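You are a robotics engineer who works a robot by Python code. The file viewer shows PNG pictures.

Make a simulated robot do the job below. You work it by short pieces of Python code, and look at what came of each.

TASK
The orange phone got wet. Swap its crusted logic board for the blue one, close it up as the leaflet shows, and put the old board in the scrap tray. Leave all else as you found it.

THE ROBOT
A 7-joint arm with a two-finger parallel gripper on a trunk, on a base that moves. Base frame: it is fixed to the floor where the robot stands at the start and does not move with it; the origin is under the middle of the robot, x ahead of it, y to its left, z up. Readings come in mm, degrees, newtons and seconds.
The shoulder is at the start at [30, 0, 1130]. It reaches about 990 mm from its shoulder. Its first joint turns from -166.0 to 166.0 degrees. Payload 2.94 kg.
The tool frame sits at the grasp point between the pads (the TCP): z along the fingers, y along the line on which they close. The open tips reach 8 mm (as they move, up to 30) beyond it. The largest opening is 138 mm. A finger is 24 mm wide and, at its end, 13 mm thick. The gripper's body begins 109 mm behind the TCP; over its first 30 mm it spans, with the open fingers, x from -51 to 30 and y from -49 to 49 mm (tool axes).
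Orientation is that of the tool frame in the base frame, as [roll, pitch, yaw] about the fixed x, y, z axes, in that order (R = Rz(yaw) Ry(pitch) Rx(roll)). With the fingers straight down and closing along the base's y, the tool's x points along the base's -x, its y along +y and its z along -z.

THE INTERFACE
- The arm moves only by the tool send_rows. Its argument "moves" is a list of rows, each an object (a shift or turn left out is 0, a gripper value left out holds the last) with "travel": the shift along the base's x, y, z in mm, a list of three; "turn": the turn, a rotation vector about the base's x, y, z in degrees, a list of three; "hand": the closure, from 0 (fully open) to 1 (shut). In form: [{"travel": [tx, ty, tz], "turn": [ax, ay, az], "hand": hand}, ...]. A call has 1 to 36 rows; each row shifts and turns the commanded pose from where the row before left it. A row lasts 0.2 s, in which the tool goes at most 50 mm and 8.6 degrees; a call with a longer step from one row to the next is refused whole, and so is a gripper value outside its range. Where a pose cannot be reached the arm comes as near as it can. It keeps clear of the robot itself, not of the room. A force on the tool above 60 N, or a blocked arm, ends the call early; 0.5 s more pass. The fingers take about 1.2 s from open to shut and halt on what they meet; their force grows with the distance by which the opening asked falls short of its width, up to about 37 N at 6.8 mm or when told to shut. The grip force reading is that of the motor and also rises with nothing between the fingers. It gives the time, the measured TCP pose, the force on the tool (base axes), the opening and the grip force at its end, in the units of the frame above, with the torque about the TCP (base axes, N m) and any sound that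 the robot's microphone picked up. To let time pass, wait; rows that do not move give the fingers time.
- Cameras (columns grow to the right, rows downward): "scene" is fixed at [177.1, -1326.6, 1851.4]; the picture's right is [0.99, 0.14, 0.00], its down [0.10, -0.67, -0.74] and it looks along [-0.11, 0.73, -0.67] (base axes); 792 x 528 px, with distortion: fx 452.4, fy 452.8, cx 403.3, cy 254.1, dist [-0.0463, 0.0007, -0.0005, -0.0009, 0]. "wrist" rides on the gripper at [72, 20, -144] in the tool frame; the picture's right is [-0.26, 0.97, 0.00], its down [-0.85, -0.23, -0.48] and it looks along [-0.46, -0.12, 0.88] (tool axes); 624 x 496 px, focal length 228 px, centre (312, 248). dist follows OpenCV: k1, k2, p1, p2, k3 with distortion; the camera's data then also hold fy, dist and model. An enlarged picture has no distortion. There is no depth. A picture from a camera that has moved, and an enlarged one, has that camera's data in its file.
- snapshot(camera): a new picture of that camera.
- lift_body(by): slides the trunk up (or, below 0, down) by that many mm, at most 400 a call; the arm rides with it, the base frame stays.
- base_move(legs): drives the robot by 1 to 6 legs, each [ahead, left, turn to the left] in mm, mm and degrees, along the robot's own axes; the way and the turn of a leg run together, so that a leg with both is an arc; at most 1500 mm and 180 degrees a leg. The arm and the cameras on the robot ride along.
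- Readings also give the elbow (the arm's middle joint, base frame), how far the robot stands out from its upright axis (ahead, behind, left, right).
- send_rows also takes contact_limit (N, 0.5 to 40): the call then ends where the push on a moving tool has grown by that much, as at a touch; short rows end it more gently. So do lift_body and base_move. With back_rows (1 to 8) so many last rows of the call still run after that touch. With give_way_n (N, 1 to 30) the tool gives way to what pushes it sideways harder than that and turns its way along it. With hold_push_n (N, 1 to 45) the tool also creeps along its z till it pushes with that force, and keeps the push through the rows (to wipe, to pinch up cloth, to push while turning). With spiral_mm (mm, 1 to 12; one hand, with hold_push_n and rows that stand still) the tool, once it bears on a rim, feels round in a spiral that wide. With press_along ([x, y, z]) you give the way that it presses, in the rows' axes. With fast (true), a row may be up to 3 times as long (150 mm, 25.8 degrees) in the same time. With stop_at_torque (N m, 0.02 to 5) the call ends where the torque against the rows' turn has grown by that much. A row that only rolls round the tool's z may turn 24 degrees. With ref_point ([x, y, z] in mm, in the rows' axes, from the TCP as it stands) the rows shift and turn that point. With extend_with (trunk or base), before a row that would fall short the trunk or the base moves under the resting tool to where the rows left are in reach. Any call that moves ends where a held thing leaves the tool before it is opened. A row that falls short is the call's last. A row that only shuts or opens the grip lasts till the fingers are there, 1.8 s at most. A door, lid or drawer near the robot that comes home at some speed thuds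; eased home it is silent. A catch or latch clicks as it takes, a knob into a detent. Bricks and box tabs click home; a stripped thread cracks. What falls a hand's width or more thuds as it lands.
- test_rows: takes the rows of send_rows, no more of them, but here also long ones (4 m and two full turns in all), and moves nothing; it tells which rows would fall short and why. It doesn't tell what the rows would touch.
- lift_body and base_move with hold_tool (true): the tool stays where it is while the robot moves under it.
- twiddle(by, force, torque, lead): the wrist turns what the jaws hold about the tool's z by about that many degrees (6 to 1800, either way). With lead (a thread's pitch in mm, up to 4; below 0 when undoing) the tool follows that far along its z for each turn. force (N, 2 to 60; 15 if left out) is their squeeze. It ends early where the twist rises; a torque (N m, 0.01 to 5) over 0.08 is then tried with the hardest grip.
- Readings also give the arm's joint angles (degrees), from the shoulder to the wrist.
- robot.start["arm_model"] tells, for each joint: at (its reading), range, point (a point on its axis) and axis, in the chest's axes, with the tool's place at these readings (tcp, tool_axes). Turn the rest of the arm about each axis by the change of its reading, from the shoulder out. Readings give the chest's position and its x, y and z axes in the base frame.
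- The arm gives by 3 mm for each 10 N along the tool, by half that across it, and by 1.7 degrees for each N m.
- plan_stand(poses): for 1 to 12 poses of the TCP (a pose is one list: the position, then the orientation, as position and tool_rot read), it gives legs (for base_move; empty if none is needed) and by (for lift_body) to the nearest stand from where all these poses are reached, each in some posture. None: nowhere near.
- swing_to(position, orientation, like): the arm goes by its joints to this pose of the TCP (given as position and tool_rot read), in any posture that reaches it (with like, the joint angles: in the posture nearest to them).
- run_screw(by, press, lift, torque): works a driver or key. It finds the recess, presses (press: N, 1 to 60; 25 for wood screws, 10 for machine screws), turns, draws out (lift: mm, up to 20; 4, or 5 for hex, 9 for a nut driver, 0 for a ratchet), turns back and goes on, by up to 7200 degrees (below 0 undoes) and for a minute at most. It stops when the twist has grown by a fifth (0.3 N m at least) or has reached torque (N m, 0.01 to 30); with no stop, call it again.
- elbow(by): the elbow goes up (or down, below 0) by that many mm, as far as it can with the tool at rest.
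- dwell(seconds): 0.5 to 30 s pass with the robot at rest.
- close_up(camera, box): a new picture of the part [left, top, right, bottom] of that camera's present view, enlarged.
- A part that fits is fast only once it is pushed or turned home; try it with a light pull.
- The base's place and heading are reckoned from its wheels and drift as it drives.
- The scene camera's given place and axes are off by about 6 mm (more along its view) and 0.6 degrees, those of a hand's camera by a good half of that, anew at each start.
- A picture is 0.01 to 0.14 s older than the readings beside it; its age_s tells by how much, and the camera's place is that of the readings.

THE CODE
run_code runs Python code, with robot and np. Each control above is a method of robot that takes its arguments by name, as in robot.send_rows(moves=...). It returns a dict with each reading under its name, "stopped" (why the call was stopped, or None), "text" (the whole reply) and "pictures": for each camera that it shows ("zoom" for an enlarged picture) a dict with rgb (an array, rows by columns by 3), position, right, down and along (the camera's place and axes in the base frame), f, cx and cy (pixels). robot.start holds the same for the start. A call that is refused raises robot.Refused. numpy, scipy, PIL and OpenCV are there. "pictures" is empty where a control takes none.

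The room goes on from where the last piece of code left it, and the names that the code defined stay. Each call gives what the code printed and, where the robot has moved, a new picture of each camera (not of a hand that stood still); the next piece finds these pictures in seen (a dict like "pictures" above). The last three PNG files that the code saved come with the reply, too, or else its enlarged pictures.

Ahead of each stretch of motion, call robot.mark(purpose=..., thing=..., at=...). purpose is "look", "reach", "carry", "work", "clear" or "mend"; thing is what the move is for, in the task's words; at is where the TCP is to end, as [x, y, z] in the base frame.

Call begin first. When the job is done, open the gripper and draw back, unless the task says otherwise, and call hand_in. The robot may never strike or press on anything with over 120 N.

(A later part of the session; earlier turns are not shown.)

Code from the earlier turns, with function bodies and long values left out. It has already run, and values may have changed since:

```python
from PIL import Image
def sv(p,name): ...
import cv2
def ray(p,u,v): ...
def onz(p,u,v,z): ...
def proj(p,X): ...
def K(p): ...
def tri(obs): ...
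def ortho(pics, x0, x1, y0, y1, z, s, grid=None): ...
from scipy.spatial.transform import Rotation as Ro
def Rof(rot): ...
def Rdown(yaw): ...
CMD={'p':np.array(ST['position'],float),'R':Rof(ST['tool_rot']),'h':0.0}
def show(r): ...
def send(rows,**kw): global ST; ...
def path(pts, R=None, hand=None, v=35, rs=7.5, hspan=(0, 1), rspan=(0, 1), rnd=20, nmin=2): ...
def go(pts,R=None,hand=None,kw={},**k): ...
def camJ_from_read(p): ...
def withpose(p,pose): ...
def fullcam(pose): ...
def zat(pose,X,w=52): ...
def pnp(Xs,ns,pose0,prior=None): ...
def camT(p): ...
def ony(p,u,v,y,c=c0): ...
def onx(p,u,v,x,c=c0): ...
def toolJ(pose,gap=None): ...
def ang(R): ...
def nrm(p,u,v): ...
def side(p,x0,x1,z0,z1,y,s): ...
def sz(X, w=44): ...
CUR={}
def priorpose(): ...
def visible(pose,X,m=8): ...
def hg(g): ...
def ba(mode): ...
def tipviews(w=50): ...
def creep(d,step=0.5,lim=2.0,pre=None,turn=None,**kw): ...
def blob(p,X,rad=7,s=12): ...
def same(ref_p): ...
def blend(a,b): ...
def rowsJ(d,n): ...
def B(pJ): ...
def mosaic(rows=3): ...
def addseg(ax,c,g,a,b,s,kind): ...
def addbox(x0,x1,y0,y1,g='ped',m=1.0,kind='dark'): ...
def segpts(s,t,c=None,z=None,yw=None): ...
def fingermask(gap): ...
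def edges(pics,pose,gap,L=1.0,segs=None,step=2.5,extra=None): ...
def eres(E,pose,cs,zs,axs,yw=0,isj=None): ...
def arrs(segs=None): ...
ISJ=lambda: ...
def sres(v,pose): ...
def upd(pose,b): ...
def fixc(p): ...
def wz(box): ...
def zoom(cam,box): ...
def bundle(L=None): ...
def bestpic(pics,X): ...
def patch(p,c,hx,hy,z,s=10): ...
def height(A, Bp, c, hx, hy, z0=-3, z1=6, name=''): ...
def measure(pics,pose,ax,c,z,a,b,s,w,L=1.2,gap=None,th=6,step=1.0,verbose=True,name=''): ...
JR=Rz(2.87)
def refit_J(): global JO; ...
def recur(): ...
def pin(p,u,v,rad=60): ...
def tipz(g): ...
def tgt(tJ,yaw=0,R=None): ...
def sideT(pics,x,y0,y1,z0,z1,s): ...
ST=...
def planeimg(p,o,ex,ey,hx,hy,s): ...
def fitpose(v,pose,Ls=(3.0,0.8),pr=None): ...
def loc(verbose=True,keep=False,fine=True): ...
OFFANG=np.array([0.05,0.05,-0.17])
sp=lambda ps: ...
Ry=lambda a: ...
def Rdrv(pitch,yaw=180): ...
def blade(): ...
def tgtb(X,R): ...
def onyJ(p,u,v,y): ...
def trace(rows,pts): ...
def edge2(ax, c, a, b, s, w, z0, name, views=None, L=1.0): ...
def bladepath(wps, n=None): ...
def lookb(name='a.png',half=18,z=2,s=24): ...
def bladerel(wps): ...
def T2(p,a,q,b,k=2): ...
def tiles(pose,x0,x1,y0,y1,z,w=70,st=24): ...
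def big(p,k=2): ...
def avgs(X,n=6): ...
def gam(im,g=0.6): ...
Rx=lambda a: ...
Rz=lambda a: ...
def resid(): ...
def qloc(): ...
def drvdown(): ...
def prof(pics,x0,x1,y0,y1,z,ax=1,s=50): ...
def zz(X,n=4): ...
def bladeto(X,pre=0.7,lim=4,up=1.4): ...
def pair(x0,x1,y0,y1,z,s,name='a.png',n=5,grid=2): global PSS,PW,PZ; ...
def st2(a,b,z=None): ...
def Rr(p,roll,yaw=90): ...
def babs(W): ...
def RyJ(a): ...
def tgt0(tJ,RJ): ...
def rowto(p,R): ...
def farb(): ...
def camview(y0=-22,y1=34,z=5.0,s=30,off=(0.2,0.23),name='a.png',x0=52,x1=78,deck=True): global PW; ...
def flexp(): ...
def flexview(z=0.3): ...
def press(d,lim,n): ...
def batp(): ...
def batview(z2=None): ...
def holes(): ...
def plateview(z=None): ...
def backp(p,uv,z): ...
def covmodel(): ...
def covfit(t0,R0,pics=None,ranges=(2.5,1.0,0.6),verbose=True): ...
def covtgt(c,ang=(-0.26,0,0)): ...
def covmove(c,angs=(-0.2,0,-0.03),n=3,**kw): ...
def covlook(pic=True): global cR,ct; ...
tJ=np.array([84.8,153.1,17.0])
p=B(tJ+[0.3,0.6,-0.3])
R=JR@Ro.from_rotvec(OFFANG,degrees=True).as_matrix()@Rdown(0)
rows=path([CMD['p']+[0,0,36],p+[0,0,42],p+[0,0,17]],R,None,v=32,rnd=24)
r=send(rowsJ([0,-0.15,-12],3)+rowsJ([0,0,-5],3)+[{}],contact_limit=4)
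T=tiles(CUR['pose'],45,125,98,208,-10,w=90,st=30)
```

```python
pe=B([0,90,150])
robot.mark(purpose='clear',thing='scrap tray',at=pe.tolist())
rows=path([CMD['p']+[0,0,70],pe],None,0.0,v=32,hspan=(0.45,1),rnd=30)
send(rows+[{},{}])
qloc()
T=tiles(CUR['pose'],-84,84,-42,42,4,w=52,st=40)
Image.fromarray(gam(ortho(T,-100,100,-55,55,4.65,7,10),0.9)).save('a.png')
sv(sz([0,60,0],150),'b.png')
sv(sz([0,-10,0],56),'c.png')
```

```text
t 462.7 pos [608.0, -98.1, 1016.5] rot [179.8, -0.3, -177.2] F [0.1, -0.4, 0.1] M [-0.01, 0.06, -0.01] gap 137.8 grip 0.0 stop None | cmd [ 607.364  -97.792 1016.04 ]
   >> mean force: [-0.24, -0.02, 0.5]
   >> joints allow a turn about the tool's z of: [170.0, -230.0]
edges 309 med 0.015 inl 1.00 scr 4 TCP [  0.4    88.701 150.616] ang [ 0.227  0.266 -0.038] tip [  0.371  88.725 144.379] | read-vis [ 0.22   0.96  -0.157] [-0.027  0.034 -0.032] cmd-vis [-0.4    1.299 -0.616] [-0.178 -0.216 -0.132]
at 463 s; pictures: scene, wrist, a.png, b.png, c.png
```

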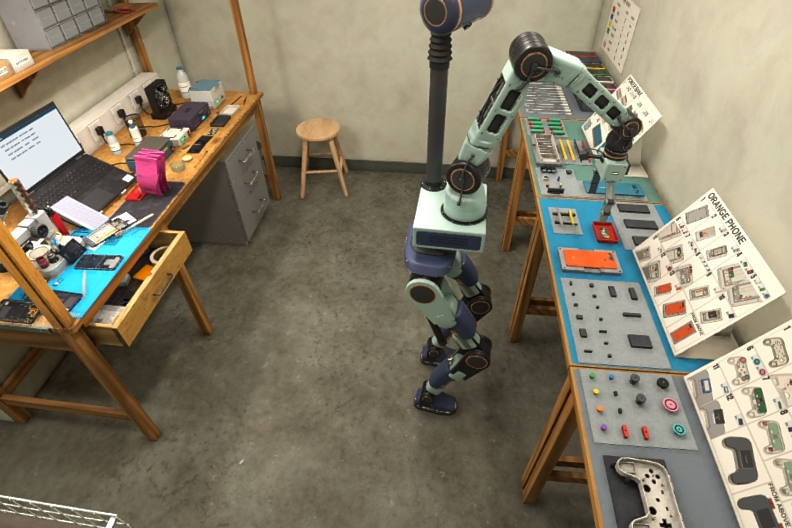

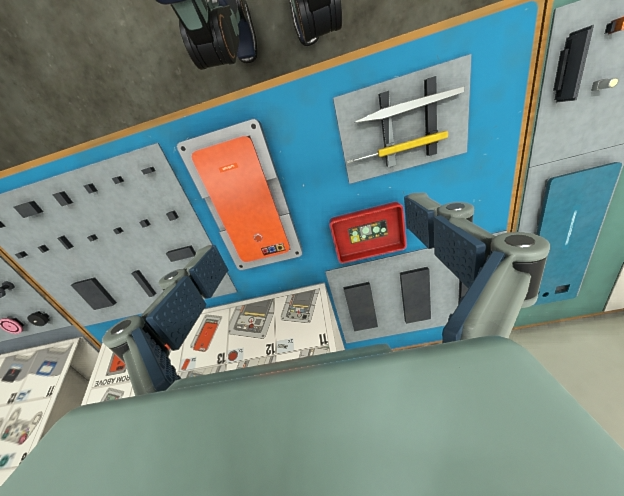

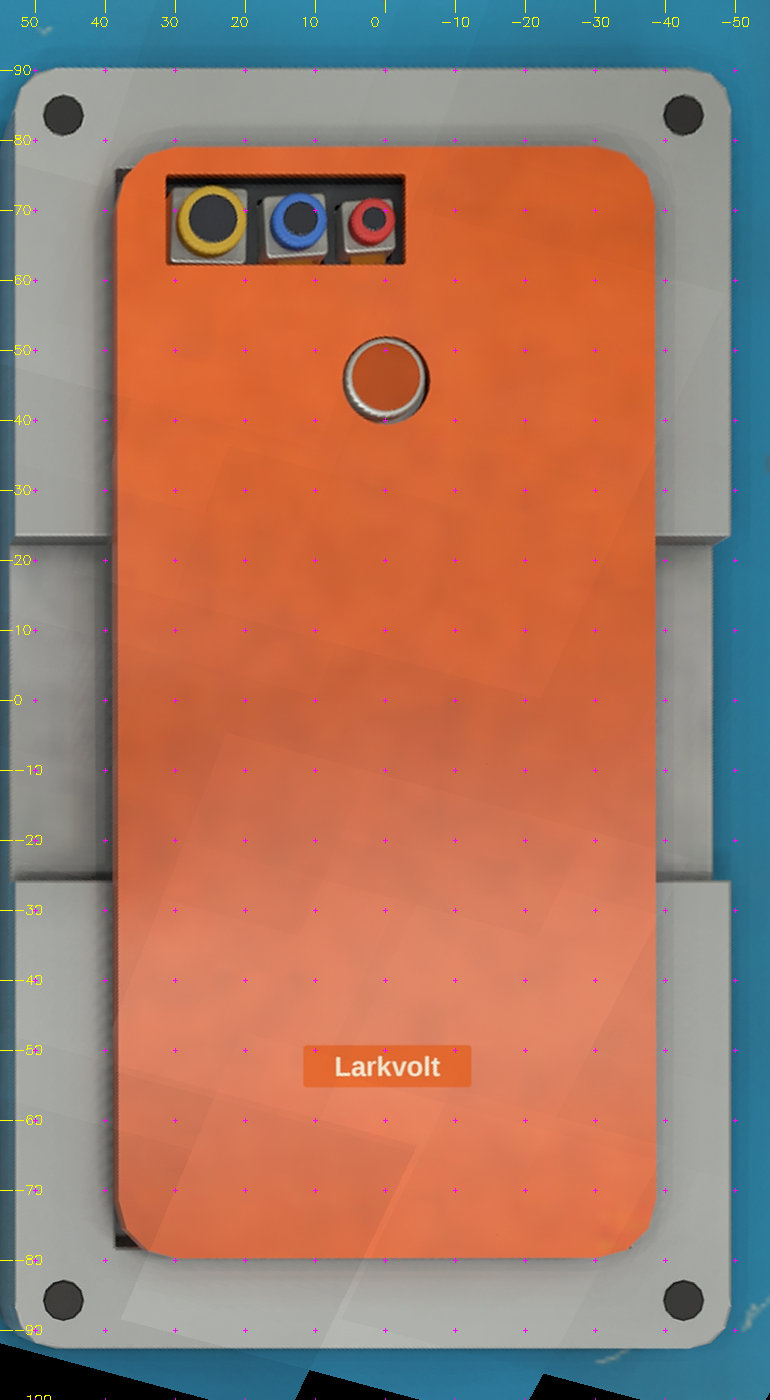

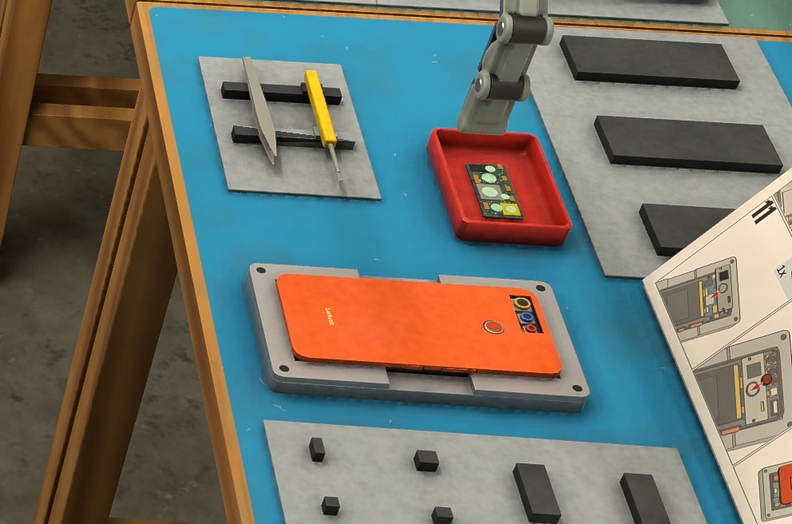

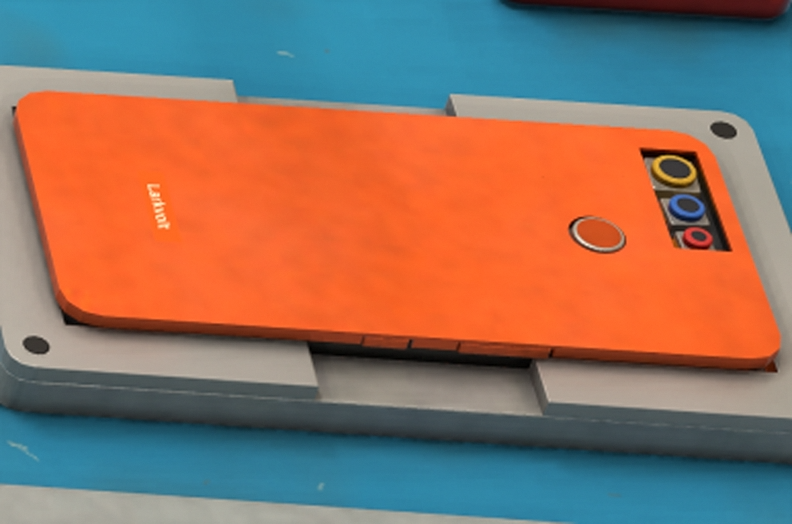

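```python
s0=np.asarray(robot.start['pictures']['scene']['rgb']).astype(np.uint8)
s1=np.asarray(robot.snapshot(camera='scene')['pictures']['scene']['rgb']).astype(np.uint8)
d=cv2.GaussianBlur(np.abs(s0.astype(np.float32)-s1.astype(np.float32)).mean(2),(0,0),0.8)
D=np.repeat(np.clip(d*5,0,255).astype(np.uint8)[...,None],3,2)
c=lambda a:cv2.resize(a[150:400,520:720],None,fx=3,fy=3,interpolation=cv2.INTER_CUBIC)
Image.fromarray(np.hstack([c(s0),c(s1),c(D)])).save('a.png')
Image.fromarray(D).save('b.png')
```

```text
at 463 s; pictures: a.png, b.png
```

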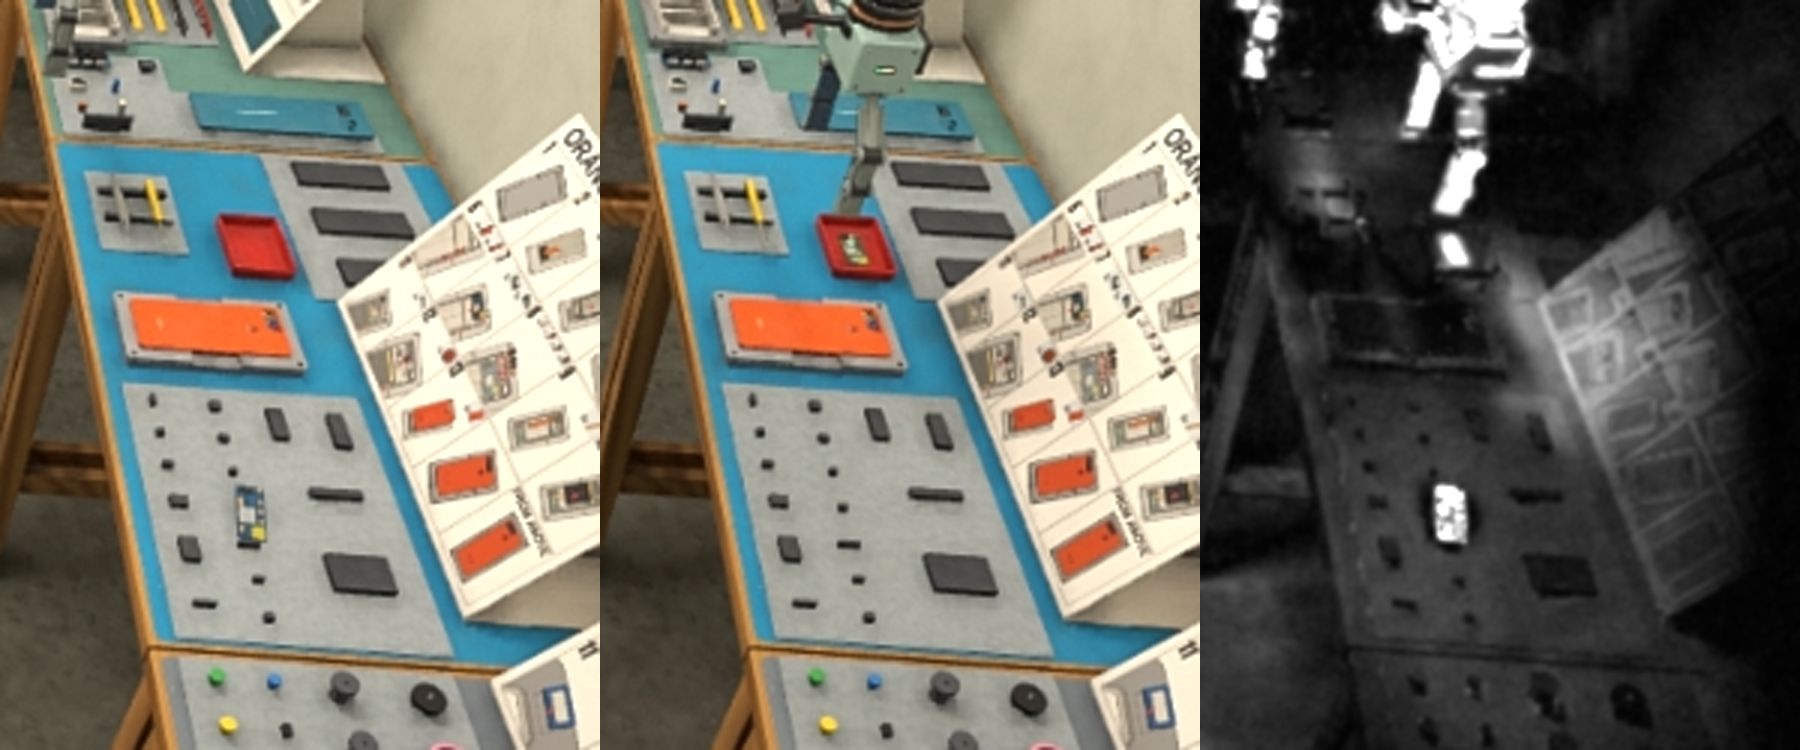

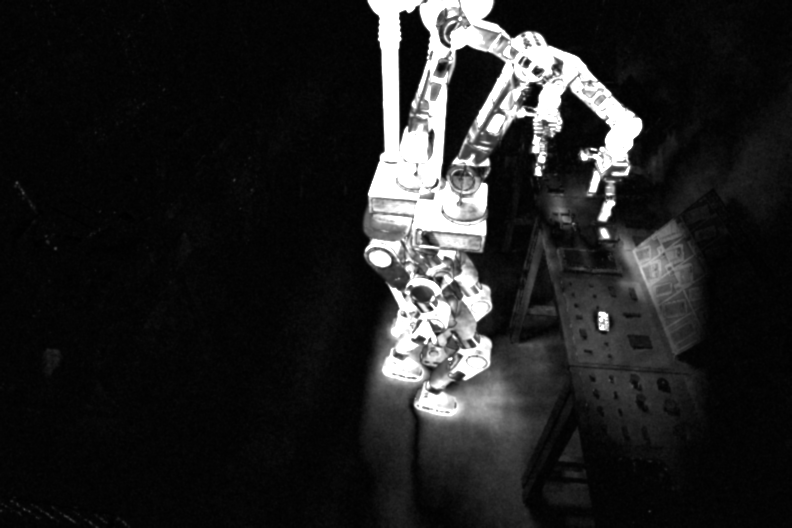

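Request:
hand_in()

```text
Handed in.
```

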